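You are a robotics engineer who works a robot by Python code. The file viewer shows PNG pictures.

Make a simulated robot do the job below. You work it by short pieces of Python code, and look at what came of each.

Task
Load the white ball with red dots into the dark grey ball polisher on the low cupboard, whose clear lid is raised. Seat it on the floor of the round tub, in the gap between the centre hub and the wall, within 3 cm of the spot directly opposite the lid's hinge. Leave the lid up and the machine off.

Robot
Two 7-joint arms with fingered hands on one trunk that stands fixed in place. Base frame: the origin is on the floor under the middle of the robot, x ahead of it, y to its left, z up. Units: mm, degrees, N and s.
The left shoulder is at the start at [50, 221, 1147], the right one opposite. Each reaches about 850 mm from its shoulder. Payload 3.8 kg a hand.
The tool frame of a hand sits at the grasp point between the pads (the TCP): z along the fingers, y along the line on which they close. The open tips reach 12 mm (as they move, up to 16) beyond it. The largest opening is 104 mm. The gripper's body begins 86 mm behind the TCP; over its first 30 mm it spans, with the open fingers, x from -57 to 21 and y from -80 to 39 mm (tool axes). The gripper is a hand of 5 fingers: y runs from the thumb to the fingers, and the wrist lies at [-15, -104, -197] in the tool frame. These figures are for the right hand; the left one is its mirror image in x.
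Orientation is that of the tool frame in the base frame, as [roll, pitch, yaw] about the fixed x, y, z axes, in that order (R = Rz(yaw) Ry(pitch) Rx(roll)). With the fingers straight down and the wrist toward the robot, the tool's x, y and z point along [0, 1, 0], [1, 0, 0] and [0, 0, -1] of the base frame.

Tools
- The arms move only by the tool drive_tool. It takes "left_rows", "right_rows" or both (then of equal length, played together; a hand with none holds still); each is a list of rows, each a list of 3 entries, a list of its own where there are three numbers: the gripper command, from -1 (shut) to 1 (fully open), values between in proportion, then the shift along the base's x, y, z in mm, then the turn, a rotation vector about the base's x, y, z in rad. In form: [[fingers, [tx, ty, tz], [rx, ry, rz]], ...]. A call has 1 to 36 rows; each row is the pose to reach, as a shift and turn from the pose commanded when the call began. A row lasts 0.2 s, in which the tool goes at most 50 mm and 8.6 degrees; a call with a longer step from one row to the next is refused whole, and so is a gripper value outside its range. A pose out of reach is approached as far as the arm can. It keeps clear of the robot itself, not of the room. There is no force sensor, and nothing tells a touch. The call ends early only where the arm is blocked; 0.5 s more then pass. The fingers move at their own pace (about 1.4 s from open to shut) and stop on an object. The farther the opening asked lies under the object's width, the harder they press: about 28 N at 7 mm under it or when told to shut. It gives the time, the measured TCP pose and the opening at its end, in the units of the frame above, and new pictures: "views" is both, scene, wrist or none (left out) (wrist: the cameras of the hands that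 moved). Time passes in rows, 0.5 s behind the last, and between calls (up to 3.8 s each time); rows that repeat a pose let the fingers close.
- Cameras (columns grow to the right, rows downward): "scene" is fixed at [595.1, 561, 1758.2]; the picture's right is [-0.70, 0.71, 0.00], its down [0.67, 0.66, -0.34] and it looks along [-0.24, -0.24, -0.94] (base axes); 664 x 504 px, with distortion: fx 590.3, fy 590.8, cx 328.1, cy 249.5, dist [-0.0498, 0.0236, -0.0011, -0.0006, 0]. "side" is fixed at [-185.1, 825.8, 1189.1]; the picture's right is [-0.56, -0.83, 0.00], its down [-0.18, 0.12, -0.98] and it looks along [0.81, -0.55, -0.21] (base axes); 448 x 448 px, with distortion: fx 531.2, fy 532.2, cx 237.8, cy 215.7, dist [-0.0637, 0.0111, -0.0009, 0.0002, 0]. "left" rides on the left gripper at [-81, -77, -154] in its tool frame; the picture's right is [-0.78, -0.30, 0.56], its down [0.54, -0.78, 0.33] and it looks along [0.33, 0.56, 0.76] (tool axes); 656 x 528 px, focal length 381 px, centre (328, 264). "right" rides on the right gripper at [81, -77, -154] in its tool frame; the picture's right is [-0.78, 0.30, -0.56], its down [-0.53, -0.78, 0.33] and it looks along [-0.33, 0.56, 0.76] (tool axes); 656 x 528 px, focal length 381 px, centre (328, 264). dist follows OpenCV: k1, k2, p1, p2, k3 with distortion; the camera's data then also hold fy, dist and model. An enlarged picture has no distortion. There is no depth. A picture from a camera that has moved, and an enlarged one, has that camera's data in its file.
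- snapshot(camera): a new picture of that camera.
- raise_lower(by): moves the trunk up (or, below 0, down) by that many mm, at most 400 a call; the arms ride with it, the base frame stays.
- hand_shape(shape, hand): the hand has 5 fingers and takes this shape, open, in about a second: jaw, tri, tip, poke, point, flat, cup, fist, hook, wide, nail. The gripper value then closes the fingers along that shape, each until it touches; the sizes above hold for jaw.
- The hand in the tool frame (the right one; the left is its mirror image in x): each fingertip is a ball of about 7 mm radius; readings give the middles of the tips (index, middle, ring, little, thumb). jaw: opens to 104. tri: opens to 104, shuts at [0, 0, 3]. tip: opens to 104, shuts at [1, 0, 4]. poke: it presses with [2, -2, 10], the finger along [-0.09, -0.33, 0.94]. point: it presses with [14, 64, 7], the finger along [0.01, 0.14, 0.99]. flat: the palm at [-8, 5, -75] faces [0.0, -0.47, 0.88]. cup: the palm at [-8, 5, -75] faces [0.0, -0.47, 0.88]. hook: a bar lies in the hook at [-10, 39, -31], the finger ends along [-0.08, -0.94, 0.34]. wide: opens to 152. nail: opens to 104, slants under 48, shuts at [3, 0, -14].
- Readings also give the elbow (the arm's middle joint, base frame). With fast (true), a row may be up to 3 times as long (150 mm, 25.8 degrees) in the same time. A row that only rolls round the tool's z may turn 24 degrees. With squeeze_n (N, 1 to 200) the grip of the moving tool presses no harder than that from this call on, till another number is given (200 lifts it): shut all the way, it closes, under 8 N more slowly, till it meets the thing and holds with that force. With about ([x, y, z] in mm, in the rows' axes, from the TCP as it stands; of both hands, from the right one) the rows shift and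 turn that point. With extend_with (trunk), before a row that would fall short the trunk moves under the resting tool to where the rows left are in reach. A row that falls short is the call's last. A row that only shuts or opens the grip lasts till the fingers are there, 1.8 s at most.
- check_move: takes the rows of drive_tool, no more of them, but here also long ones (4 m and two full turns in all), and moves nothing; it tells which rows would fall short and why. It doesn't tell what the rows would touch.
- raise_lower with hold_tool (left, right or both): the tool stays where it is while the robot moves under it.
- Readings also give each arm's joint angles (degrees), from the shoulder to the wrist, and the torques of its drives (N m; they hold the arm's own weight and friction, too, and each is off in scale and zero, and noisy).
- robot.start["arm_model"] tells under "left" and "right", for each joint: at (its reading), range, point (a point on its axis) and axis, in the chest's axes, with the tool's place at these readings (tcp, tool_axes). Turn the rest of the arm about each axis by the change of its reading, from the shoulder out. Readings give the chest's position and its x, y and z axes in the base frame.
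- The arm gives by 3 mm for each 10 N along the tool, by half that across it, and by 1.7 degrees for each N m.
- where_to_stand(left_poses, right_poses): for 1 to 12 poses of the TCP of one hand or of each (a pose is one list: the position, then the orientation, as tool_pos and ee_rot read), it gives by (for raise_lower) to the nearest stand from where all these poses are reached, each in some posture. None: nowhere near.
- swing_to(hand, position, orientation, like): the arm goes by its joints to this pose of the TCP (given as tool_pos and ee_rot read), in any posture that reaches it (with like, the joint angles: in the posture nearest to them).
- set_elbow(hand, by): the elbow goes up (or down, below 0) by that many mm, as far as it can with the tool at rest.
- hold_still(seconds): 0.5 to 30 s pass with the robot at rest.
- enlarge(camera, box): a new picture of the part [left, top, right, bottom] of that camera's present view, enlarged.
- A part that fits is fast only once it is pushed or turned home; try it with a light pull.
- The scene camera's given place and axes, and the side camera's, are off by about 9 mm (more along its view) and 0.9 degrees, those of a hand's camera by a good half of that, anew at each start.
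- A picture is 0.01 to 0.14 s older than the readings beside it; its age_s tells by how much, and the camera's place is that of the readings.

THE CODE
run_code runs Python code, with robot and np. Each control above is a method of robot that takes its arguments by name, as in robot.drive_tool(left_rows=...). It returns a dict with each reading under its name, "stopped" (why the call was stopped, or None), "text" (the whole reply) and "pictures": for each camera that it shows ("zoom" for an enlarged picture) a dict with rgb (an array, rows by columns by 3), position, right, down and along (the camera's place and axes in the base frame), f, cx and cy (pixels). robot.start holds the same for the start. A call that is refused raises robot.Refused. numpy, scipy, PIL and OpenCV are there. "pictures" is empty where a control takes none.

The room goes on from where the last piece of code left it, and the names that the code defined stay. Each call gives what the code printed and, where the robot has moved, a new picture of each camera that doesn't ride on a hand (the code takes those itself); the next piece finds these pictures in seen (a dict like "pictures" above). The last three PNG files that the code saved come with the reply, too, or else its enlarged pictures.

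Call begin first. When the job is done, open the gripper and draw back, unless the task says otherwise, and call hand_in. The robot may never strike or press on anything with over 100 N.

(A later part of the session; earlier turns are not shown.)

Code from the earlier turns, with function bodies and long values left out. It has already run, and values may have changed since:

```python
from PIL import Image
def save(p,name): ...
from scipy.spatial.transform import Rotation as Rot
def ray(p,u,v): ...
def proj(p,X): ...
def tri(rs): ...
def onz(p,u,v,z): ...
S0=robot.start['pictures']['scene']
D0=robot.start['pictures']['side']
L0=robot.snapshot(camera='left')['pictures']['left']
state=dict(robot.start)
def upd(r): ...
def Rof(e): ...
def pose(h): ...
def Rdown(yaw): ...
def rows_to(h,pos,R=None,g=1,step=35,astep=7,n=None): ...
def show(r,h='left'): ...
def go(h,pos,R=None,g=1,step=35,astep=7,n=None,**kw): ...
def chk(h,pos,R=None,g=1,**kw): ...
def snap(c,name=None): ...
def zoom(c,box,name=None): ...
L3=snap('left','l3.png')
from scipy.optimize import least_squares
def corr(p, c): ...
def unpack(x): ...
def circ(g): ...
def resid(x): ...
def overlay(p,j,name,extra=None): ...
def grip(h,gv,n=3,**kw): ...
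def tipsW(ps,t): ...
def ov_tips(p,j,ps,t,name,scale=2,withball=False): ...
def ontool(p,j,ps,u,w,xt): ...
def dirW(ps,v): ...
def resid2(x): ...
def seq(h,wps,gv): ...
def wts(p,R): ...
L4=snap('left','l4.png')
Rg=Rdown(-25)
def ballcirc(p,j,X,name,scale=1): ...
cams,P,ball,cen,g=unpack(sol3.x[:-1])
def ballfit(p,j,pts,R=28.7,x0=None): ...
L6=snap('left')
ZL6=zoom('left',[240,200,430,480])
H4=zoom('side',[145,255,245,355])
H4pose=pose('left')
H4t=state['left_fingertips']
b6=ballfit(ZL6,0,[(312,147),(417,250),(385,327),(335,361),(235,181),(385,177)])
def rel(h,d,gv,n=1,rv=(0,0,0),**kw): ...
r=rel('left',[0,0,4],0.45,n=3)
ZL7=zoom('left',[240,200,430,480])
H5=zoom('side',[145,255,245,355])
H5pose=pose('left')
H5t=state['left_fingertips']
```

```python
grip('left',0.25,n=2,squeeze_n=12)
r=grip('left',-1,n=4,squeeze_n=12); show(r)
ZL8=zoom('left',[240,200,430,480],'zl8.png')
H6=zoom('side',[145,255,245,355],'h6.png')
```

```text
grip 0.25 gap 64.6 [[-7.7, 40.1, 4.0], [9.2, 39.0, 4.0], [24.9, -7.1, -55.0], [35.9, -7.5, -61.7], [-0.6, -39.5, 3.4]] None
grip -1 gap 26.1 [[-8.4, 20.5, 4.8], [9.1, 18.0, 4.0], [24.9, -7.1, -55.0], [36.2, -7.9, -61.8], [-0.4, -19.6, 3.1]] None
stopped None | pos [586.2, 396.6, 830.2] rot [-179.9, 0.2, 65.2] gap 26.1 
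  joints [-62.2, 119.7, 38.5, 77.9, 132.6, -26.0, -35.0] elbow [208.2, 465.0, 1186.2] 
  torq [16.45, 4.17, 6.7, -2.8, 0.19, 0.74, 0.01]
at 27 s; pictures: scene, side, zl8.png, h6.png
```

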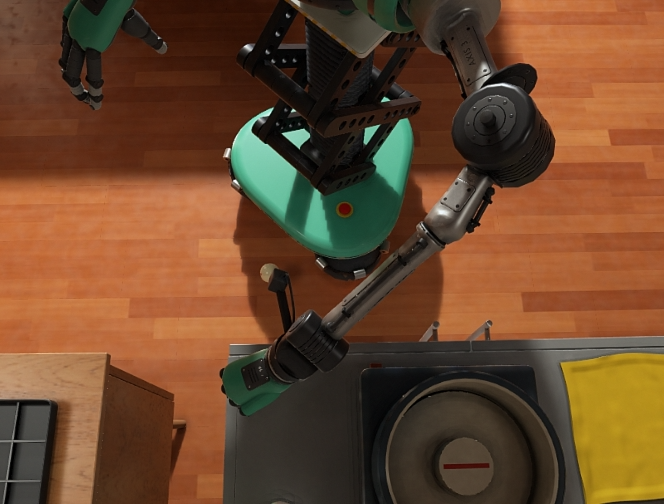

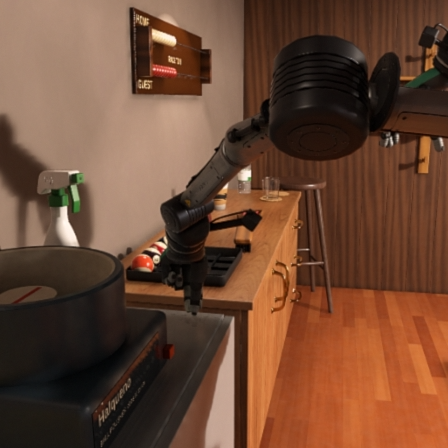

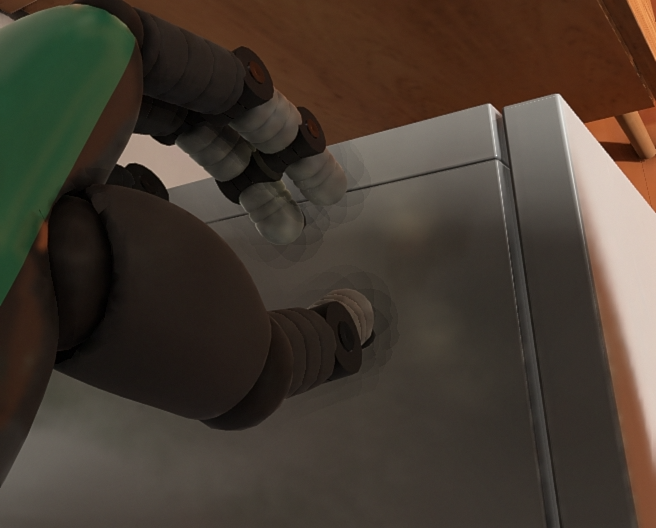

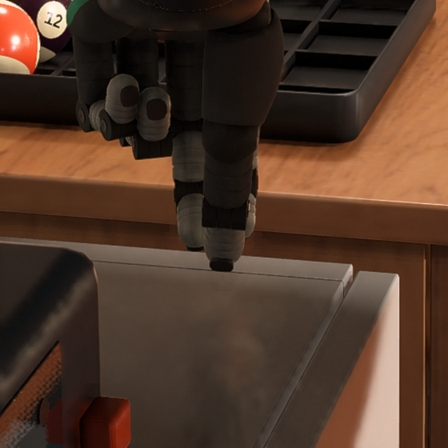

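```python
Sa=seen['scene']
print(onz(corr(Sa,cams[1]),268,272,28.6))
ims=[]
for i in range(3):
    r=upd(robot.hold_still(seconds=1.0)); s=snap('scene'); ims.append(s['rgb']); print(r['t'])
Image.fromarray(np.hstack([im[100:400,100:450] for im in ims])).save('seq.png')
```

```text
[316.31  51.68  28.6 ]
32.6
34.0
35.0
at 35 s; pictures: scene, side, seq.png
```

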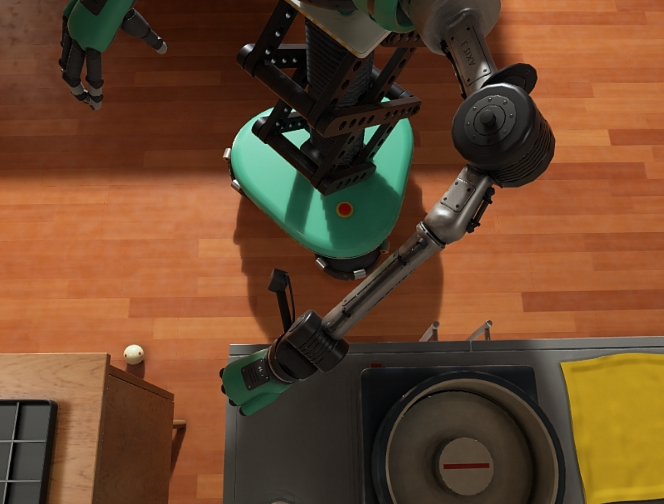

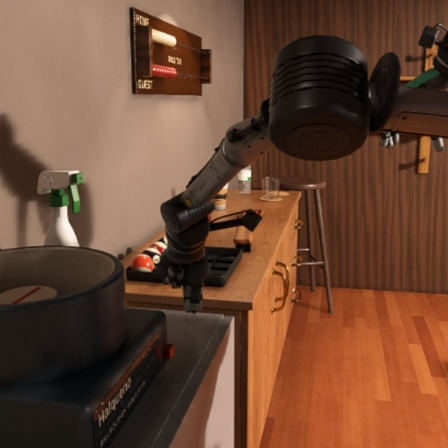

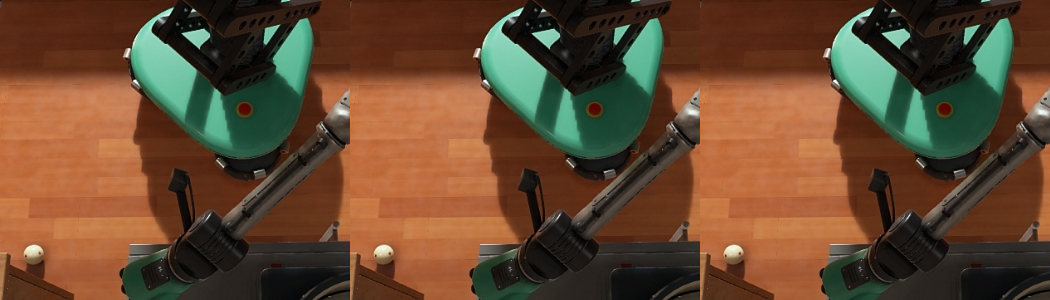

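```python
ZF=zoom('scene',[90,315,190,395],'zf.png')
bf=onz(corr(seen['scene'],cams[1]),134,354,28.6); print(bf)
for h in ('left','right'):
    for pitch in (0,20,40,60):
        for yaw in (-30,0,30):
            R=Rot.from_euler('z',yaw,degrees=True)*Rot.from_euler('y',-pitch,degrees=True)*Rdown(0)
            t=robot.where_to_stand(**{h+'_poses':[list(map(float,np.r_[bf+[0,0,5],R.as_euler('xyz',degrees=True)]))]})['text']
            print(h,pitch,yaw,t)
```

```text
[767.98 -49.44  28.6 ]
left 0 -30 by: None
left 0 0 by: None
left 0 30 by: None
left 20 -30 by: None
left 20 0 by: None
left 20 30 by: None
left 40 -30 by: None
left 40 0 by: None
left 40 30 by: None
left 60 -30 by: None
left 60 0 by: None
left 60 30 by: None
right 0 -30 by: None
right 0 0 by: None
right 0 30 by: None
right 20 -30 by: None
right 20 0 by: None
right 20 30 by: None
right 40 -30 by: None
right 40 0 by: None
right 40 30 by: None
right 60 -30 by: None
right 60 0 by: None
right 60 30 by: None
at 35 s; pictures: scene, side, zf.png
```

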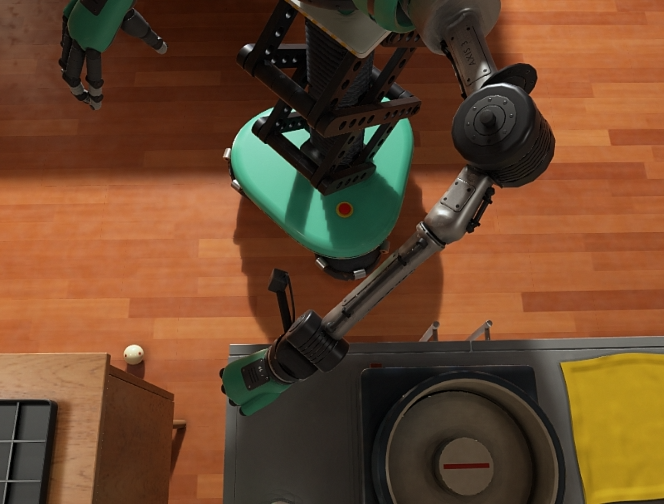

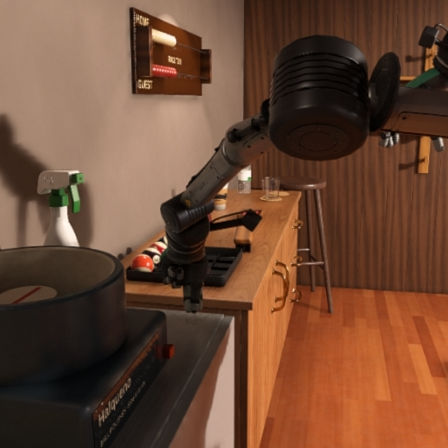

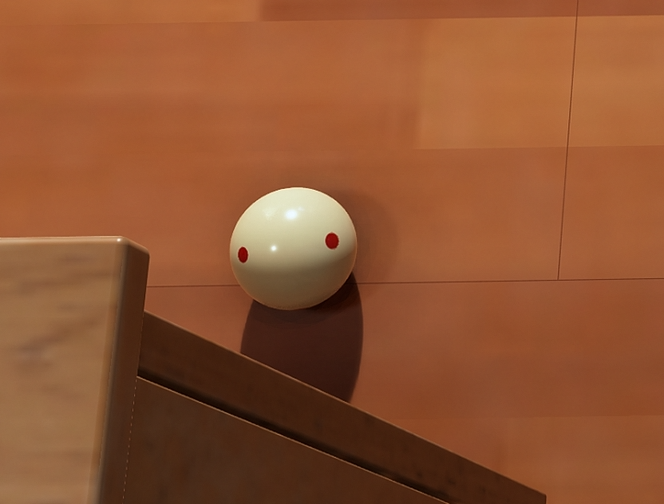

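```python
r=rel('left',[0,0,150],0.8,n=5)
def reach(h,p,R):
    t=robot.where_to_stand(**{h+'_poses':[list(map(float,np.r_[p,R.as_euler('xyz',degrees=True)]))]})
    return t.get('by')
for x in (100,250,400,550,768):
    out=[]
    for z in (30,80,130,200,300,400,500):
        best=None
        for pitch in (-28,0,20):
            R=Rot.from_euler('y',-pitch,degrees=True)*Rdown(0)
            b=reach('right',[x,-300 if x<500 else -150,z],R)
            if b is not None: best=(pitch,b);break
        out.append((z,best))
        if best: break
    print(x,out)
p0,R0=pose('right')
print(robot.check_move(right_rows=[[1,(bf+[0,0,5]-p0).tolist(),[0,0,0]]])['text'])
```

```text
stopped None | pos [586.4, 393.9, 979.1] rot [179.9, -0.1, 65.2] gap 94.6 
  joints [-39.6, 117.4, 34.3, 82.9, 125.2, -41.9, -23.9] elbow [173.1, 473.9, 1239.7] 
  torq [14.86, 9.3, 7.92, -3.49, 0.33, 0.72, -0.02]
100 [(30, None), (80, None), (130, (-28, -200.0))]
250 [(30, None), (80, None), (130, (-28, -200.0))]
400 [(30, None), (80, None), (130, None), (200, (-28, -200.0))]
550 [(30, None), (80, None), (130, None), (200, None), (300, (-28, -200.0))]
768 [(30, None), (80, None), (130, None), (200, None), (300, None), (400, None), (500, (0, -200.0))]
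right hand would fall short: row 1 (row 1: the arm is stretched; short by 564.0 mm and 0.0 degrees; no clear posture reaches the last pose from here; with extend_with the robot looks for a place from which the rows are in reach)
right fingertips at the last pose, as now bent (base frame): [[825.0, -44.0, 31.0], [826.0, -61.0, 30.0], [826.0, -78.0, 34.0], [824.0, -93.0, 53.0], [708.0, -50.0, 32.0]]
at 37 s; pictures: scene, side
```

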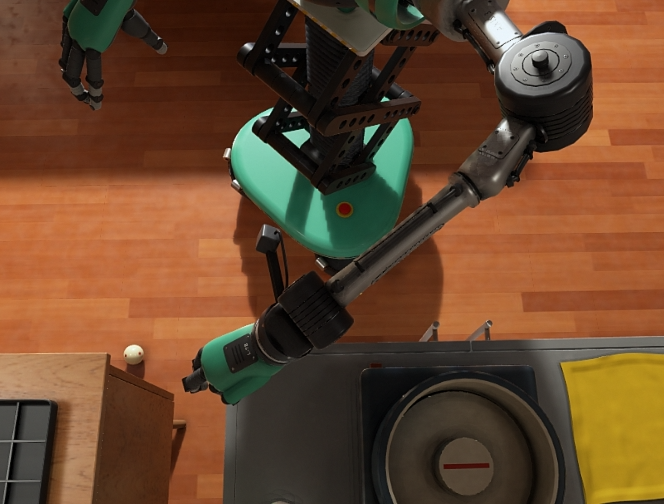

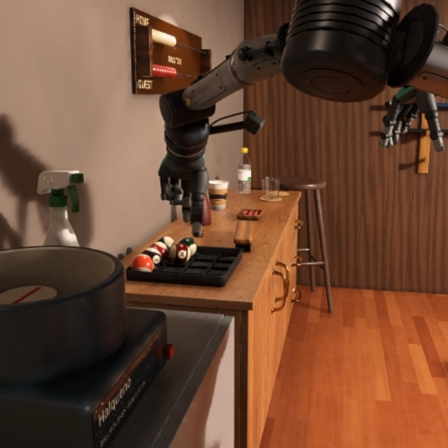

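```python
r=go('left',[470,350,1090],Rdown(-10),g=0.8)
r=go('left',[360,330,1100],Rdown(0),g=0.8)
r=upd(robot.raise_lower(by=-225)); show(r); show(r,'right'); print(r['chest position'],r['chest axes'],r['trunk travel left (down, up)'])
p0,R0=pose('right')
for pitch in (-10,0,10,20):
    R=Rot.from_euler('z',13,degrees=True)*Rot.from_euler('y',-pitch,degrees=True)*Rdown(0)
    print(pitch,robot.check_move(right_rows=[[1,(bf+[0,0,5]-p0).tolist(),(R*R0.inv()).as_rotvec().tolist()]])['text'].split('\n')[0])
```

```text
stopped None | pos [467.7, 351.1, 1089.0] rot [179.8, -0.2, 79.9] gap 94.6 
  joints [18.0, 105.7, 5.0, 115.5, 99.7, -61.3, 18.2] elbow [64.1, 501.5, 1237.7] 
  torq [9.52, 11.3, 7.44, -3.38, -0.25, 0.68, 0.1]
stopped None | pos [360.8, 328.8, 1101.9] rot [-180.0, 0.4, 89.9] gap 94.6 
  joints [57.6, 121.5, -26.7, 137.2, 104.9, -60.4, 32.4] elbow [-41.1, 477.4, 1268.0] 
  torq [3.61, 7.02, 5.98, -4.94, -0.6, 0.69, 0.03]
stopped None | pos [359.7, 329.4, 878.6] rot [-180.0, 0.3, 90.1] gap 94.6 
  joints [105.9, 135.3, -29.9, 142.6, 125.2, -73.9, 21.0] elbow [-35.6, 438.5, 947.6] 
  torq [-1.63, 2.19, 3.93, -5.86, -0.38, 0.92, 0.08]
stopped None | pos [465.8, 33.7, 792.9] rot [-168.7, 0.1, 89.9] gap 103.6 
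  joints [123.4, 19.4, -69.7, 117.9, -103.9, 110.3, -87.8] elbow [431.7, -292.2, 903.1] 
  torq [12.42, -0.28, 7.11, -0.66, -0.56, 0.11, 0.05]
[115.3, 1.6, 895.8] [[0.8646, 0.0, -0.5025], [-0.0001, 1.0, -0.0002], [0.5025, 0.0002, 0.8646]] [-6.0, 450.0]
-10 right hand would fall short: row 1 (row 1: the arm is stretched; short by 268.0 mm and 4.0 degrees; no clear posture reaches the last pose from here; with extend_with the robot looks for a place from which the rows are in reach)
0 right hand would fall short: row 1 (row 1: the arm is stretched; short by 252.0 mm and 5.0 degrees; no clear posture reaches the last pose from here; with extend_with the robot looks for a place from which the rows are in reach)
10 right hand would fall short: row 1 (row 1: the arm is stretched; short by 240.0 mm and 7.0 degrees; no clear posture reaches the last pose from here; with extend_with the robot looks for a place from which the rows are in reach)
20 right hand would fall short: row 1 (row 1: joint 3, 5 at its end (1 is at the shoulder); short by 291.0 mm and 13.0 degrees; no clear posture reaches the last pose from here; with extend_with the robot looks for a place from which the rows are in reach)
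at 43 s; pictures: scene, side
```

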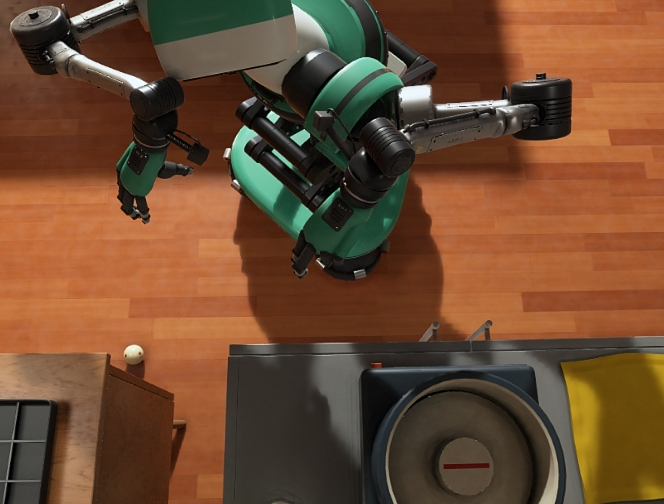

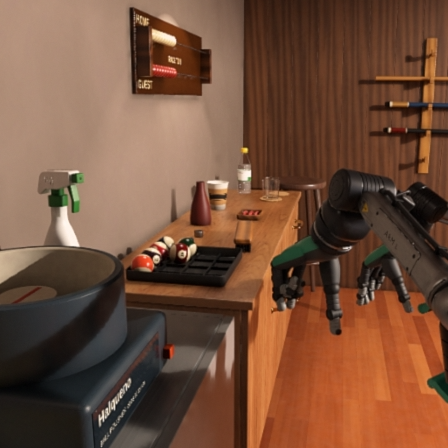

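```python
Lw=snap('left','lw.png'); Rw=snap('right','rw.png')
for h,sg in (('right',-1),('left',1)):
  p0,R0=pose(h)
  for (x,y) in [(200,300),(280,280),(330,250),(350,200),(400,200),(250,350)]:
    res=[]
    for pitch in (-28,-15):
        R=Rot.from_euler('y',-pitch,degrees=True)*Rdown(0)
        t=robot.check_move(**{h+'_rows':[[1,(np.array([x,sg*y,33])-p0).tolist(),(R*R0.inv()).as_rotvec().tolist()]]})['text'].split('\n')[0]
        print(h,x,y,pitch,t[:230])
```

```text
right 200 300 -28 right hand would fall short: row 1 (row 1: the arm would meet the robot's body; short by 856.0 mm and 17.0 degrees; no clear posture reaches the last pose from here; with extend_with the robot looks for a place from which the rows
right 200 300 -15 right hand would fall short: row 1 (row 1: the arm would meet the robot's body; short by 859.0 mm and 3.0 degrees; no clear posture reaches the last pose from here; with extend_with the robot looks for a place from which the rows 
right 280 280 -28 right hand would fall short: row 1 (row 1: joint 5 at its end (1 is at the shoulder); short by 294.0 mm and 6.0 degrees; no clear posture reaches the last pose from here; with extend_with the robot looks for a place from which the
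right 280 280 -15 right hand would fall short: row 1 (row 1: the arm would meet the robot's body; short by 825.0 mm and 3.0 degrees; no clear posture reaches the last pose from here; with extend_with the robot looks for a place from which the rows 
right 330 250 -28 right hand would fall short: row 1 (row 1: the arm is stretched; short by 32.0 mm and 1.0 degrees; no clear posture reaches the last pose from here; with extend_with the robot looks for a place from which the rows are in reach)
right 330 250 -15 right hand would fall short: row 1 (row 1: joint 3, 5 at its end (1 is at the shoulder); short by 340.0 mm and 1.0 degrees; no clear posture reaches the last pose from here; with extend_with the robot looks for a place from which 
right 350 200 -28 right hand would fall short: row 1 (row 1: the arm is stretched; short by 35.0 mm and 1.0 degrees; no clear posture reaches the last pose from here; with extend_with the robot looks for a place from which the rows are in reach)
right 350 200 -15 right hand would fall short: row 1 (row 1: joint 3, 5 at its end (1 is at the shoulder); short by 284.0 mm and 1.0 degrees; no clear posture reaches the last pose from here; with extend_with the robot looks for a place from which 
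right 400 200 -28 right hand would fall short: row 1 (row 1: the arm is stretched; short by 56.0 mm and 1.0 degrees; no clear posture reaches the last pose from here; with extend_with the robot looks for a place from which the rows are in reach)
right 400 200 -15 right hand would fall short: row 1 (row 1: joint 3, 5 at its end (1 is at the shoulder); short by 253.0 mm and 1.0 degrees; no clear posture reaches the last pose from here; with extend_with the robot looks for a place from which 
right 250 350 -28 right hand would fall short: row 1 (row 1: the arm would meet the robot's body; short by 861.0 mm and 17.0 degrees; no clear posture reaches the last pose from here; with extend_with the robot looks for a place from which the rows
right 250 350 -15 right hand would fall short: row 1 (row 1: the arm would meet the robot's body; short by 864.0 mm and 3.0 degrees; no clear posture reaches the last pose from here; with extend_with the robot looks for a place from which the rows 
left 200 300 -28 left hand would fall short: row 1 (row 1: joint 4 at its end (1 is at the shoulder); short by 853.0 mm and 27.0 degrees; no clear posture reaches the last pose from here; with extend_with the robot looks for a place from which the
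left 200 300 -15 left hand would fall short: row 1 (row 1: joint 4 at its end (1 is at the shoulder); short by 854.0 mm and 15.0 degrees; no clear posture reaches the last pose from here; with extend_with the robot looks for a place from which the
left 280 280 -28 left hand would fall short: row 1 (row 1: joint 4 at its end (1 is at the shoulder); short by 842.0 mm and 27.0 degrees; no clear posture reaches the last pose from here; with extend_with the robot looks for a place from which the
left 280 280 -15 left hand would fall short: row 1 (row 1: joint 4 at its end (1 is at the shoulder); short by 843.0 mm and 15.0 degrees; no clear posture reaches the last pose from here; with extend_with the robot looks for a place from which the
left 330 250 -28 left hand would fall short: row 1 (row 1: joint 4 at its end (1 is at the shoulder); short by 841.0 mm and 27.0 degrees; no clear posture reaches the last pose from here; with extend_with the robot looks for a place from which the
left 330 250 -15 left hand would fall short: row 1 (row 1: joint 4 at its end (1 is at the shoulder); short by 842.0 mm and 15.0 degrees; no clear posture reaches the last pose from here; with extend_with the robot looks for a place from which the
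left 350 200 -28 left hand would fall short: row 1 (row 1: joint 4 at its end (1 is at the shoulder); short by 847.0 mm and 27.0 degrees; no clear posture reaches the last pose from here; with extend_with the robot looks for a place from which the
left 350 200 -15 left hand would fall short: row 1 (row 1: joint 4 at its end (1 is at the shoulder); short by 848.0 mm and 15.0 degrees; no clear posture reaches the last pose from here; with extend_with the robot looks for a place from which the
left 400 200 -28 left hand would fall short: row 1 (row 1: joint 4 at its end (1 is at the shoulder); short by 848.0 mm and 27.0 degrees; no clear posture reaches the last pose from here; with extend_with the robot looks for a place from which the
left 400 200 -15 left hand would fall short: row 1 (row 1: joint 4 at its end (1 is at the shoulder); short by 848.0 mm and 15.0 degrees; no clear posture reaches the last pose from here; with extend_with the robot looks for a place from which the
left 250 350 -28 left hand would fall short: row 1 (row 1: joint 4 at its end (1 is at the shoulder); short by 843.0 mm and 27.0 degrees; no clear posture reaches the last pose from here; with extend_with the robot looks for a place from which the
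left 250 350 -15 left hand would fall short: row 1 (row 1: joint 4 at its end (1 is at the shoulder); short by 845.0 mm and 15.0 degrees; no clear posture reaches the last pose from here; with extend_with the robot looks for a place from which the
at 43 s; pictures: scene, side, lw.png, rw.png
```

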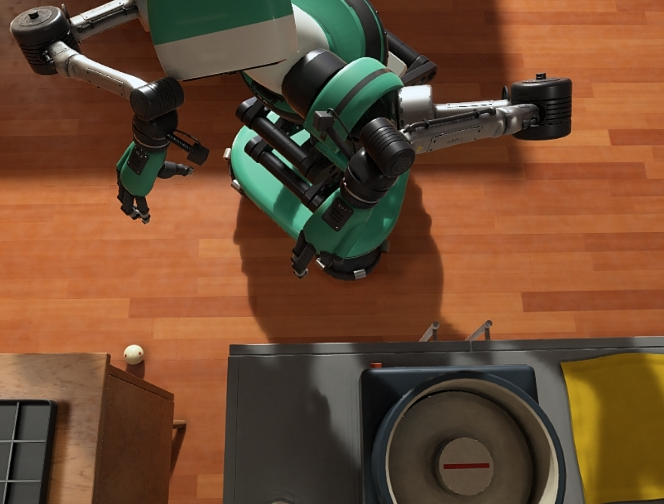

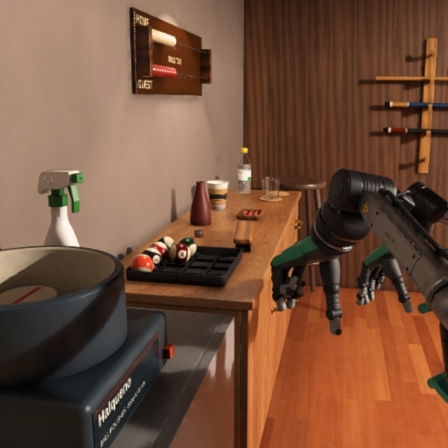

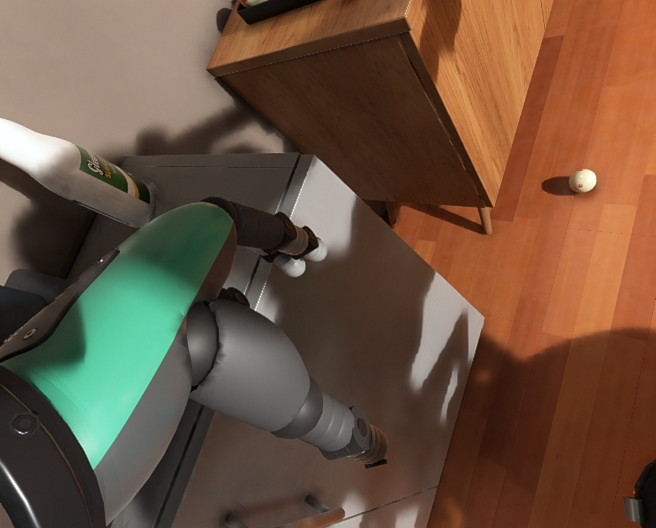

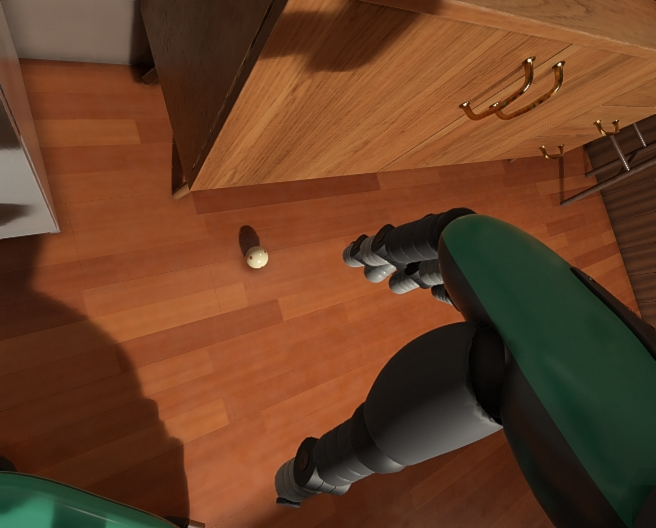

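```python
AM=robot.start['arm_model']
def chestT(): return np.array(state['chest position'],float),np.array(state['chest axes'],float).T
def fk(h,q,ch=None,full=False):
    m=AM[h]; Rm=np.eye(3); t=np.zeros(3); pts=[]
    for i in range(7):
        a=np.array(m['axis'][i]); p=np.array(m['point'][i]); pts.append(Rm@p+t)
        Ri=Rot.from_rotvec(a/np.linalg.norm(a)*np.radians(q[i]-m['at'][i])).as_matrix()
        t=Rm@(p-Ri@p)+t; Rm=Rm@Ri
    c,C=ch if ch is not None else chestT()
    pos=c+C@(Rm@np.array(m['tcp'])+t); R=C@Rm@np.array(m['tool_axes']).T
    if full: return pos,R,np.array([c+C@p for p in pts])
    return pos,R
for h in ('left','right'):
    pos,R,pts=fk(h,state[h+'_joint angles'],full=True); print(h,pos,state[h+'_tool_pos'],Rot.from_matrix(R).as_euler('xyz',degrees=True),state[h+'_ee_rot']); print(pts[[1,3,5]])
for q4 in (2,5,10,15,20,30):
    q=list(AM['right']['at']); q[3]=q4; pts=fk('right',q,full=True)[2]; print(q4,np.linalg.norm(pts[5]-pts[1]))
print('ball',tri([ray(corr(Lw,cams[0]),583,181),ray(Rw,257,257.5),ray(corr(seen['scene'],cams[1]),134,354)]))
c0=lambda p:corr(p,cams[0])
print('bottle head',tri([ray(c0(L0),198,98),ray(c0(L3),272,78),ray(c0(L4),135,130)]))
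print('bottle green collar',tri([ray(c0(L0),228,120),ray(c0(L3),308,122),ray(c0(L4),182,155),ray(corr(D0,cams[2]),58,200)]))
print('bottle top side',tri([ray(c0(L3),275,85),ray(corr(D0,cams[2]),58,171)]))
Rst=None
```

```text
left [359.57 330.87 877.67] [359.7, 329.4, 878.6] [-179.94    0.27   89.96] [-180.0, 0.3, 90.1]
[[ 149.76  222.6   876.07]
 [ -35.06  438.52  949.41]
 [ 255.26  346.84 1074.94]]
right [466.08  35.44 792.38] [465.8, 33.7, 792.9] [-168.77    0.01   89.99] [-168.7, 0.1, 89.9]
[[ 149.75 -219.6   876.07]
 [ 433.43 -290.51  902.39]
 [ 402.02   20.53 1006.15]]
2 621.1210128317101
5 622.1736509742263
10 622.9833607260528
15 622.6110542881446
20 621.05744250882
30 614.4205024092159
ball (array([770.11, -63.1 ,   4.5 ]), [9.0, 10.7, 4.9])
bottle head (array([ 741.21,  587.43, 1061.07]), [1.7, 3.4, 1.9])
bottle green collar (array([ 728.34,  582.23, 1012.96]), [4.0, 2.6, 1.6, 0.6])
bottle top side (array([ 727.72,  580.33, 1064.62]), [1.4, 1.4])
at 43 s; pictures: none, as the robot has not moved
```

```python
R00={'position':np.array([352.,115.2,1264.8]),'right':np.array([0.2966,-0.7756,0.5572]),'down':np.array([-0.7777,-0.5348,-0.3304]),'along':np.array([0.5542,-0.3353,-0.7618]),'f':380.8,'cx':328.,'cy':264.}
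Sc=corr(S0,cams[1]); Dc=corr(D0,cams[2])
sbc=tri([ray(Sc,108,353),ray(R00,190,177),ray(c0(L0),546,60),ray(Dc,250,303)]); print('sideboard corner',sbc)
zs=sbc[0][2]
a,b=onz(R00,353,122,zs+45),onz(R00,420,118,zs+45); print('brush',a,b,np.linalg.norm(a-b))
print('brush side',onz(Dc,243,238,zs+40),onz(Dc,245,220,zs+40))
print('tray',[onz(R00,u,v,zs+20) for u,v in [(220,130),(336,133),(182,8)]])
for z in (0,100,200): print('base z',z,[np.round(onz(Sc,u,v,z)[:2]) for u,v in [(347,279),(320,265),(280,228),(240,190),(225,160),(386,248),(408,185)]])
print('estop',tri([ray(Sc,344,210),ray(c0(Lw),700,600)]) if False else '')
def ik(h,pos,R,q0,ch=None,w=0.02):
    lo,hi=np.array(AM[h]['range']).T
    def f(q):
        p,Rm=fk(h,q,ch); return np.r_[p-pos,np.degrees(Rot.from_matrix(Rm@R.as_matrix().T).as_rotvec())*3,w*(q-q0)]
    s=least_squares(f,np.clip(q0,lo+3.1,hi-3.1),bounds=(lo+3,hi-3)); return s.x,np.linalg.norm(s.fun[:3]),np.linalg.norm(s.fun[3:6])/3
def aimR(h,pos,yaw,sh):
    # orientation with wrist->TCP along shoulder->TCP; yaw = heading of the tool's y
    v=np.array([15 if h=='right' else -15,104,197.]); v/=np.linalg.norm(v)
    d=np.array(pos)-sh; d/=np.linalg.norm(d); R=Rdown(yaw); a=R.apply(v)
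    ax=np.cross(a,d); return Rot.from_rotvec(ax/np.linalg.norm(ax)*np.arccos(a@d))*R
shR=np.array([149.8,-219.6,876.])
for yaw in (-180,-135,-90,-45,0,45,90):
    p=np.array([220,-300,45.]); R=aimR('right',p,yaw,shR)
    print(yaw,R.as_euler('xyz',degrees=True),ik('right',p,R,np.array([35,10,0,10,0,0,0.])))
```

```text
sideboard corner (array([732.53, 162.19, 725.89]), [2.8, 5.9, 2.5, 6.9])
brush [1060.59  -38.05  770.89] [1263.86 -198.25  770.89] 258.8111178648147
brush side [1100.78  -63.43  765.89] [1295.51 -205.6   765.89]
tray [array([832.28, 162.25, 745.89]), array([1027.08,  -21.47,  745.89]), array([1015.56,  336.73,  745.89])]
base z 0 [array([156., 236.]), array([182., 144.]), array([182., -36.]), array([ 179., -227.]), array([ 138., -344.]), array([ -5., 255.]), array([-221.,  159.])]
base z 100 [array([181., 255.]), array([205., 168.]), array([205.,  -2.]), array([ 203., -182.]), array([ 164., -293.]), array([ 29., 272.]), array([-175.,  181.])]
base z 200 [array([206., 273.]), array([229., 191.]), array([229.,  32.]), array([ 226., -137.]), array([ 190., -242.]), array([ 63., 290.]), array([-128.,  204.])]
estop 
-180 [-147.61   -1.87  -87.41] (array([ 32.62,   4.36,  26.09,   5.  ,  -4.65, -12.32, 155.68]), np.float64(7.948767834743578), np.float64(0.047807160916938735))
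-135 [-153.01   -3.42  -42.26] (array([ 26.96,  -8.37,  59.71,  30.26, -33.85, -17.99, 104.41]), np.float64(0.03900867879172066), np.float64(0.026856274642228076))
-90 [-157.84   -0.78    1.79] (array([ 34.  ,   3.  ,  68.56,   5.  ,  52.27,   8.37, -33.38]), np.float64(7.93731994334744), np.float64(0.04228423930702804))
-45 [-159.49    4.39   45.05] (array([ 33.06,   3.62,  44.6 ,   5.  ,  28.52,   7.85, -29.16]), np.float64(7.9371531587145245), np.float64(0.03113028792929158))
0 [-157.1     9.3    88.86] (array([ 32.41,   4.72,  17.26,   5.  ,   7.5 ,   7.64, -24.53]), np.float64(7.936518226813969), np.float64(0.019387671552929166))
45 [-151.78   11.16  134.21] (array([ 32.36,   6.06, -11.66,   5.  , -12.94,   7.67, -19.8 ]), np.float64(7.935310808162318), np.float64(0.008998383004237838))
90 [-146.6     8.65 -179.45] (array([ 32.96,   7.25, -40.44,   5.  , -34.53,   7.95, -15.2 ]), np.float64(7.933787547209712), np.float64(0.01117161042722307))
at 43 s; pictures: none, as the robot has not moved
```

```python
r=upd(robot.raise_lower(by=-6)); print(r['chest position'],r['chest axes'],r['trunk travel left (down, up)'])
shR=fk('right',state['right_joint angles'],full=True)[2][1]; print(shR)
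p=np.array([380,-260,220.])
for yaw in (-90,-45,0,45,90):
    R=aimR('right',p,yaw,shR); q,e1,e2=ik('right',p,R,np.array([35,10,0,60,0,0,0.])); print(yaw,q,e1,e2,fk('right',q,full=True)[2][3])
```

```text
[118.4, 1.4, 891.2] [[0.8596, 0.0, -0.511], [0.0, 1.0, 0.0], [0.511, 0.0, 0.8596]] [0.0, 456.0]
[ 152.63 -219.8   871.09]
-90 [  4.66 -20.    22.52  93.95 -14.49 -42.36  64.56] 0.010297160526244268 0.0076402908090156514 [  54.92 -130.47  609.02]
-45 [  4.57 -19.85  22.38  93.95  -9.64 -35.87  19.06] 0.007495249672872393 0.003223929389713966 [  54.46 -131.11  608.97]
0 [ -0.25   0.81   3.67  93.94  -6.23 -34.56   2.78] 0.007687628402504752 0.0018478783319954533 [  27.66 -225.74  605.46]
45 [  2.22  23.28 -16.    93.94  -2.54 -33.89 -12.72] 0.007451940058968492 0.0018115417625708152 [  48.02 -327.74  618.87]
90 [ 13.17  41.21 -38.91  93.94   3.1  -33.95 -35.41] 0.006603864682915935 0.004136418021776847 [ 104.56 -398.28  642.96]
at 44 s; pictures: scene, side
```

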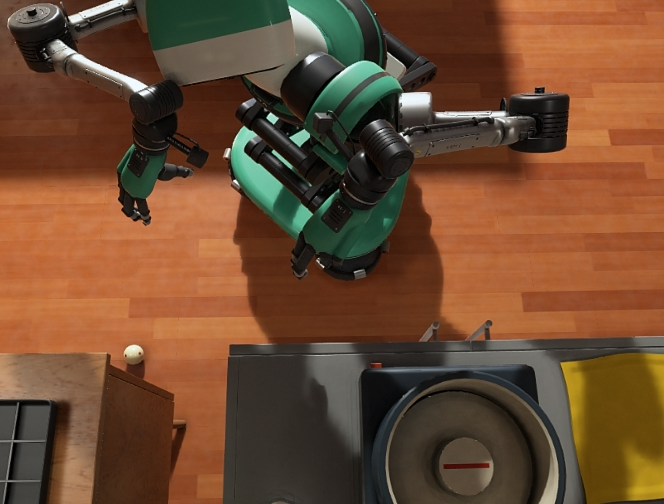

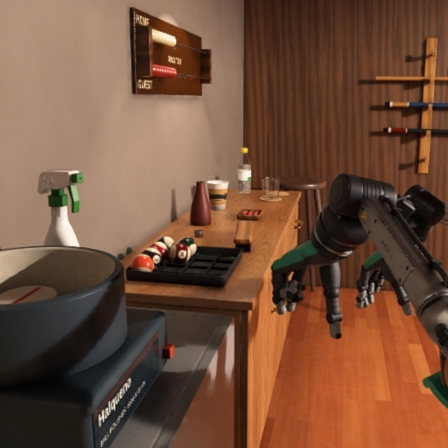

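```python
def swing(h,p,R,like=None):
    kw={} if like is None else {'like':[float(v) for v in like]}
    r=upd(robot.swing_to(hand=h,position=[float(v) for v in p],orientation=[float(v) for v in R.as_euler('xyz',degrees=True)],**kw)); show(r,h); return r
p=np.array([400,-280,230.]); R=aimR('right',p,30,shR); q,_,_=ik('right',p,R,np.array([10,25,-15,80,0,-30,0.])); print(q)
r=swing('right',p,R,q)
print(r['chest position'])
R1=snap('right','r1.png')
```

```text
[  2.88  22.65 -12.86  94.23  -6.07 -34.65   2.13]
stopped None | pos [400.1, -279.1, 229.7] rot [-169.3, 17.7, 113.4] gap 103.9 
  joints [2.7, 22.4, -12.7, 94.7, -6.7, -34.9, 2.4] elbow [50.5, -327.2, 615.4] 
  torq [1.44, 2.9, 1.6, 6.03, -0.28, 0.7, 0.08]
[118.7, 0.2, 890.0]
at 49 s; pictures: scene, side, r1.png
```

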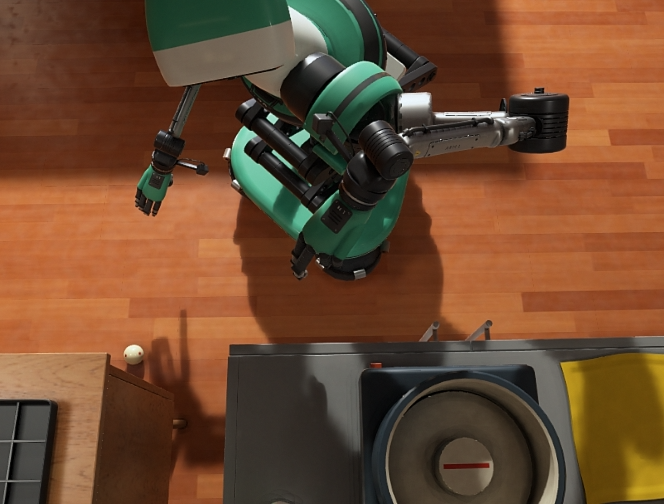

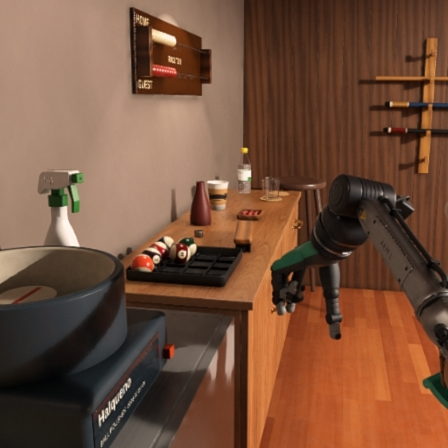

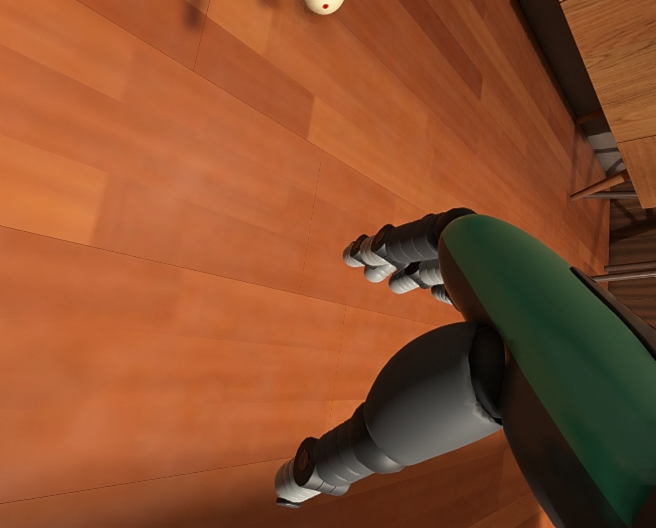

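```python
import re
shR=fk('right',state['right_joint angles'],full=True)[2][1]; print(shR)
def low(h,x,y,yaw,sh,z=25):
    p=np.array([x,y,z],float); R=aimR(h,p,yaw,sh)
    t=robot.check_move(**{h+'_rows':seq(h,[(p+[0,0,130],R),(p,R)],1)})['text'].split('\n')[0]
    return re.sub(r'; no clear.*','',t.replace(h+' hand would fall short:',''))[:200]
for (x,y) in [(330,-220),(300,-220),(280,-220),(260,-220),(280,-280),(250,-300),(220,-340),(150,-380),(150,-350)]:
    for yaw in (-90,0,90):
        print(x,y,yaw,round(np.linalg.norm(np.array([x,y,25])-shR)),low('right',x,y,yaw,shR))
```

```text
[ 152.89 -221.    869.82]
330 -220 -90 863  row 2 (row 2: the arm is stretched; short by 15.0 mm and 0.0 degrees
330 -220 0 863  row 2 (row 2: the arm is stretched; short by 22.0 mm and 0.0 degrees
330 -220 90 863  row 2 (row 2: the arm is stretched; short by 18.0 mm and 0.0 degrees
300 -220 -90 858  row 2 (row 2: the arm is stretched; short by 9.0 mm and 0.0 degrees
300 -220 0 858  row 2 (row 2: the arm is stretched; short by 16.0 mm and 0.0 degrees
300 -220 90 858  row 2 (row 2: the arm is stretched; short by 12.0 mm and 0.0 degrees
280 -220 -90 854  row 2 (row 2: the arm would meet the robot's body; short by 25.0 mm and 0.0 degrees
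280 -220 0 854  row 2 (row 2: the arm would meet the robot's body; short by 14.0 mm and 0.0 degrees
280 -220 90 854  row 2 (row 2: the arm would meet the robot's body; short by 115.0 mm and 0.0 degrees
260 -220 -90 852  row 2 (row 2: the arm would meet the robot's body; short by 64.0 mm and 0.0 degrees
260 -220 0 852  row 1, 2 (row 1: the arm would meet the robot's body; short by 4.0 mm and 1.0 degrees
260 -220 90 852  row 1, 2 (row 1: the arm would meet the robot's body; short by 16.0 mm and 6.0 degrees
280 -280 -90 856  row 2 (row 2: the arm is stretched; short by 8.0 mm and 0.0 degrees
280 -280 0 856  row 2 (row 2: the arm is stretched; short by 11.0 mm and 0.0 degrees
280 -280 90 856  row 2 (row 2: the arm is stretched; short by 11.0 mm and 0.0 degrees
250 -300 -90 854  row 2 (row 2: the arm is stretched; short by 6.0 mm and 0.0 degrees
250 -300 0 854  row 2 (row 2: the arm is stretched; short by 10.0 mm and 0.0 degrees
250 -300 90 854  row 2 (row 2: the arm is stretched; short by 8.0 mm and 0.0 degrees
220 -340 -90 856  row 2 (row 2: the arm is stretched; short by 7.0 mm and 0.0 degrees
220 -340 0 856  row 2 (row 2: the arm is stretched; short by 10.0 mm and 0.0 degrees
220 -340 90 856  row 2 (row 2: the arm is stretched; short by 10.0 mm and 0.0 degrees
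150 -380 -90 860  row 2 (row 2: the arm is stretched; short by 11.0 mm and 0.0 degrees
150 -380 0 860  row 2 (row 2: the arm is stretched; short by 15.0 mm and 0.0 degrees
150 -380 90 860  row 2 (row 2: the arm is stretched; short by 15.0 mm and 0.0 degrees
150 -350 -90 855  row 2 (row 2: the arm is stretched; short by 6.0 mm and 0.0 degrees
150 -350 0 855  row 2 (row 2: the arm is stretched; short by 10.0 mm and 0.0 degrees
150 -350 90 855  row 2 (row 2: the arm is stretched; short by 8.0 mm and 0.0 degrees
at 49 s; pictures: scene, side
```

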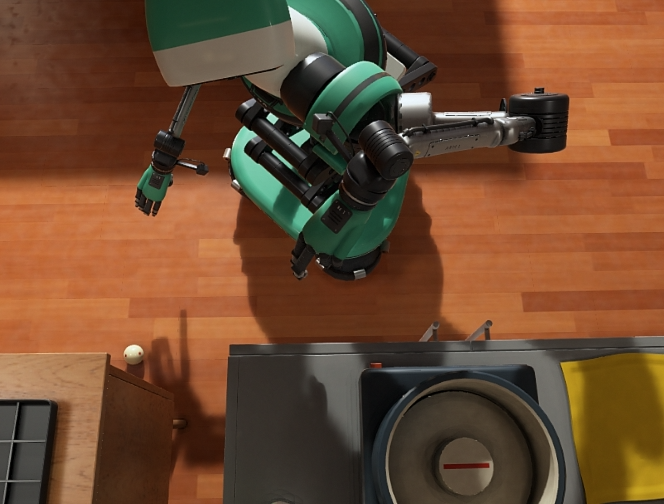

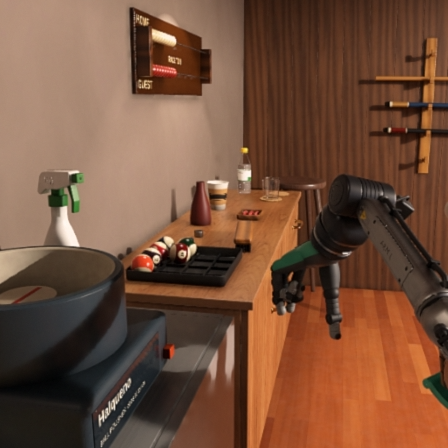

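```python
CAMB={'right':np.array([[-0.78,0.30,-0.56],[-0.53,-0.78,0.33],[-0.33,0.56,0.76]]).T,'left':np.array([[-0.78,-0.30,0.56],[0.54,-0.78,0.33],[0.33,0.56,0.76]]).T}
def lookR(h,az,dep):
    a=np.array([np.cos(np.radians(az))*np.cos(np.radians(dep)),np.sin(np.radians(az))*np.cos(np.radians(dep)),-np.sin(np.radians(dep))])
    rt=np.cross(a,[0,0,1]); rt/=np.linalg.norm(rt); dn=np.cross(a,rt)
    return Rot.from_matrix(np.stack([rt,dn,a],1)@np.linalg.inv(CAMB[h]))
r=go('right',[450,-300,560],None,g=1)
r=upd(robot.raise_lower(by=231)); show(r); show(r,'right'); print(r['chest position'])
qn=np.array(state['right_joint angles'])
for az,p in [(-60,[430,-430,850]),(-130,[250,-480,850])]:
    R=lookR('right',az,20); q,e1,e2=ik('right',np.array(p,float),R,qn); print(az,q,e1,e2,fk('right',q,full=True)[2][[3,5]])
```

```text
stopped None | pos [450.4, -299.6, 548.7] rot [-169.2, 17.5, 113.5] gap 103.9 
  joints [5.2, 41.6, 9.0, 143.9, 26.2, -85.1, -0.3] elbow [85.3, -418.5, 660.6] 
  torq [3.55, 5.93, 3.39, 4.96, -0.4, 0.67, 0.12]
stopped None | pos [361.0, 328.9, 1100.4] rot [-179.5, 0.0, 90.1] gap 94.6 
  joints [66.9, 113.4, -32.1, 137.4, 99.5, -69.1, 34.8] elbow [-25.9, 497.2, 1225.9] 
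  torq [4.87, 5.4, 6.27, -4.37, -0.48, 0.62, -0.03]
stopped None | pos [449.8, -301.7, 776.6] rot [-169.1, 17.4, 113.5] gap 103.9 
  joints [6.3, 41.7, -10.7, 118.9, 24.1, -77.7, -0.7] elbow [72.9, -410.8, 932.3] 
  torq [7.11, 6.58, 5.11, 5.93, -0.33, 0.77, 0.13]
[10.5, -0.2, 1159.4]
-60 [-14.33 -20.    24.95 125.77 -48.32 -19.52  79.32] 0.035737213876615735 0.03401336250872615 [[ -29.81 -133.11  885.79]
 [ 252.26 -302.86  897.54]]
-130 [ -11.64    4.43    6.23  118.84  -79.38 -112.    120.79] 0.01126770789830892 0.008600594897674545 [[ -18.74 -247.08  869.91]
 [ 308.75 -269.49  897.46]]
at 55 s; pictures: scene, side
```

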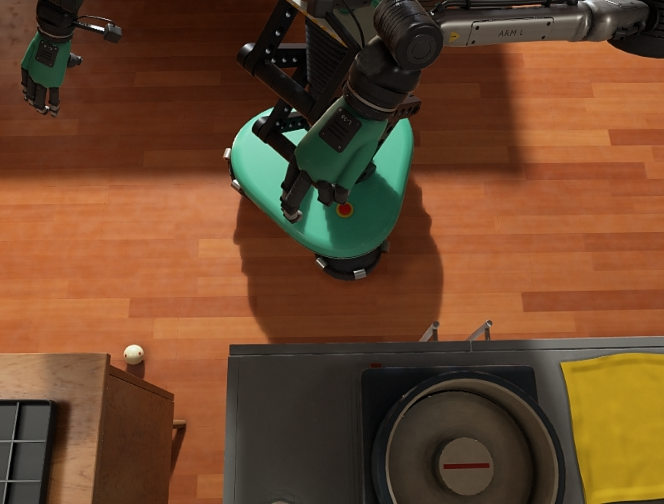

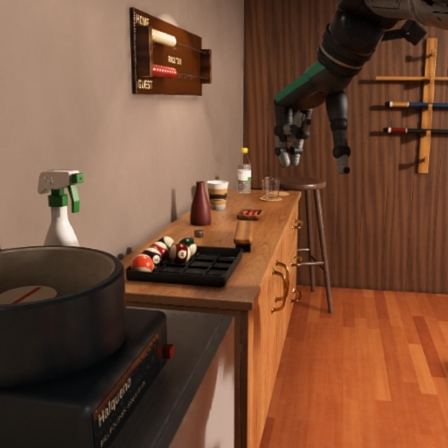

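```python
R=lookR('right',-50,20); p=[520,-400,950]
chk('right',p,R)
r=go('right',p,R); snap('right','a1.png')
R=lookR('right',-105,20); p=[400,-480,950]
chk('right',p,R)
```

```text
every row is in reach
right fingertips at the last pose, as now bent (base frame): [[542.0, -442.0, 986.0], [534.0, -453.0, 976.0], [522.0, -463.0, 968.0], [498.0, -468.0, 968.0], [505.0, -353.0, 920.0]]
stopped None | pos [519.7, -399.5, 949.9] rot [136.9, -38.1, 49.2] gap 103.9 
  joints [-2.0, 4.6, 14.2, 128.3, -29.1, -44.7, 70.3] elbow [25.1, -251.3, 864.3] 
  torq [5.95, 2.8, 0.49, 7.22, -0.55, 1.27, -0.04]
every row is in reach
right fingertips at the last pose, as now bent (base frame): [[378.0, -522.0, 987.0], [364.0, -522.0, 976.0], [349.0, -519.0, 969.0], [331.0, -502.0, 969.0], [430.0, -441.0, 920.0]]
at 58 s; pictures: scene, side, a1.png
```

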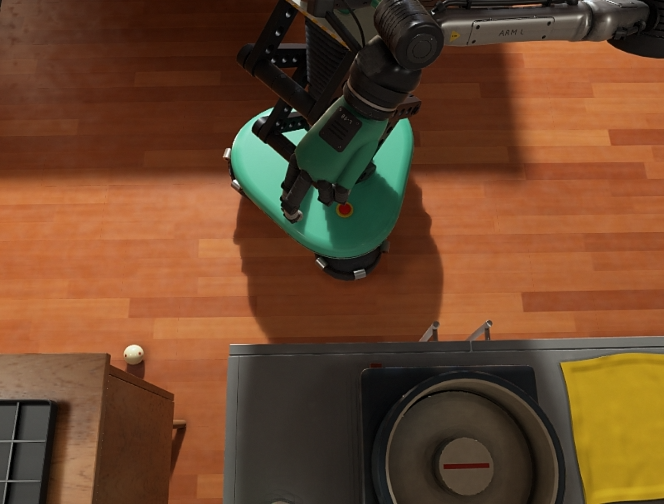

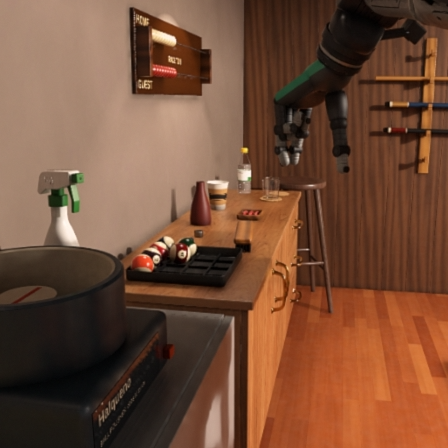

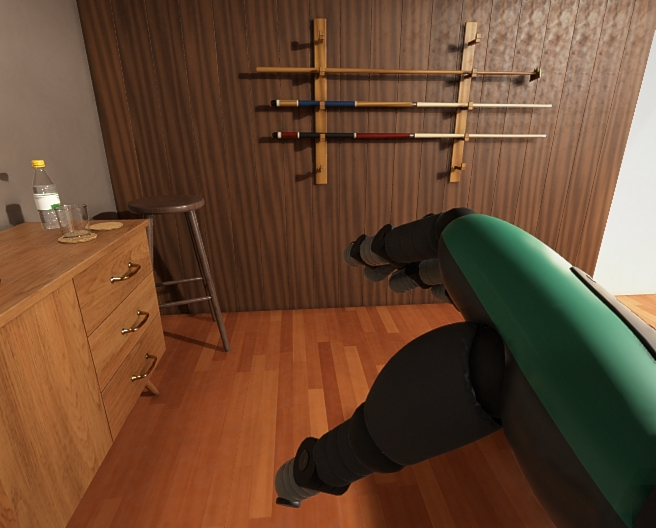

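```python
R=lookR('right',-105,22); p=[400,-480,1020]
r=go('right',p,R); snap('right','a1.png')
R=lookR('right',-150,25); p=[250,-520,1030]
chk('right',p,R)
```

```text
stopped None | pos [399.1, -478.7, 1022.5] rot [138.7, -38.3, -6.5] gap 103.9 
  joints [13.0, 10.7, 4.5, 128.2, -71.5, -98.8, 86.0] elbow [105.0, -279.5, 873.9] 
  torq [6.93, 3.86, 0.75, 5.72, -0.76, 1.09, 0.01]
every row is in reach
right fingertips at the last pose, as now bent (base frame): [[203.0, -536.0, 1060.0], [194.0, -526.0, 1049.0], [186.0, -513.0, 1041.0], [186.0, -488.0, 1042.0], [302.0, -513.0, 1002.0]]
at 60 s; pictures: scene, side, a1.png
```

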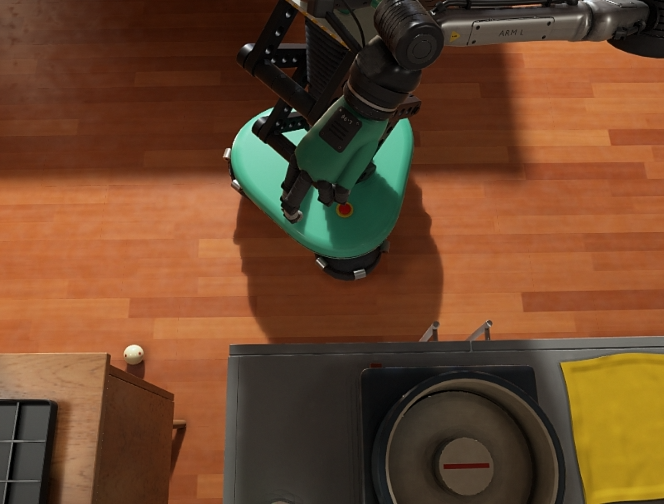

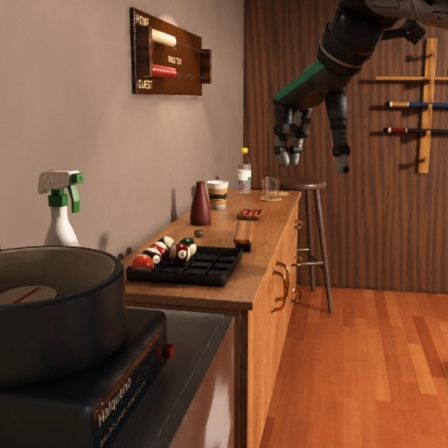

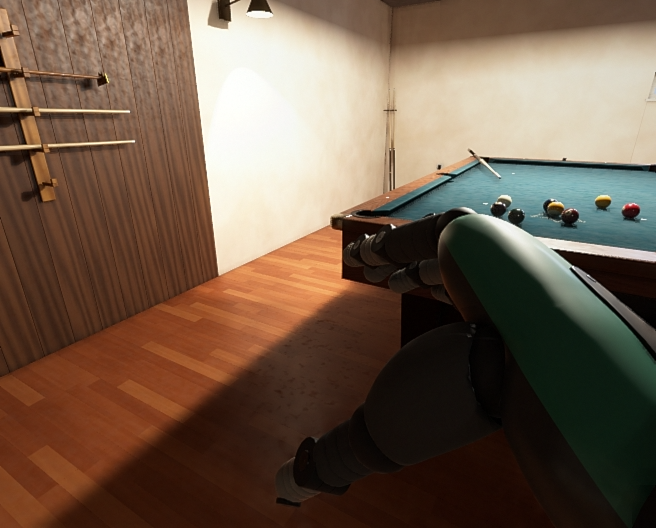

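```python
R=lookR('right',-150,25); p=[250,-520,1030]
r=go('right',p,R); RB=snap('right','a1.png')
r=go('right',[400,-480,1020],lookR('right',-105,22))
r=go('right',[520,-400,950],lookR('right',-50,20))
```

```text
stopped None | pos [250.6, -520.4, 1030.0] rot [143.3, -38.6, -54.6] gap 103.9 
  joints [21.7, 3.2, 21.2, 122.2, -99.3, -113.4, 84.4] elbow [146.5, -245.5, 878.3] 
  torq [7.89, 4.22, -1.4, 4.45, -0.82, 1.13, -0.04]
stopped None | pos [400.3, -480.0, 1019.5] rot [139.4, -38.4, -7.2] gap 103.9 
  joints [13.6, 6.8, 6.0, 127.6, -73.5, -95.8, 85.6] elbow [109.5, -255.9, 868.3] 
  torq [7.41, 3.41, 0.15, 5.76, -0.82, 1.12, 0.03]
stopped None | pos [520.7, -400.2, 951.6] rot [136.9, -37.9, 49.4] gap 103.9 
  joints [-5.8, 23.5, 8.4, 128.1, -30.8, -53.0, 89.7] elbow [13.4, -340.2, 887.6] 
  torq [5.27, 5.84, 3.16, 6.85, -0.69, 1.04, 0.02]
at 67 s; pictures: scene, side, a1.png
```

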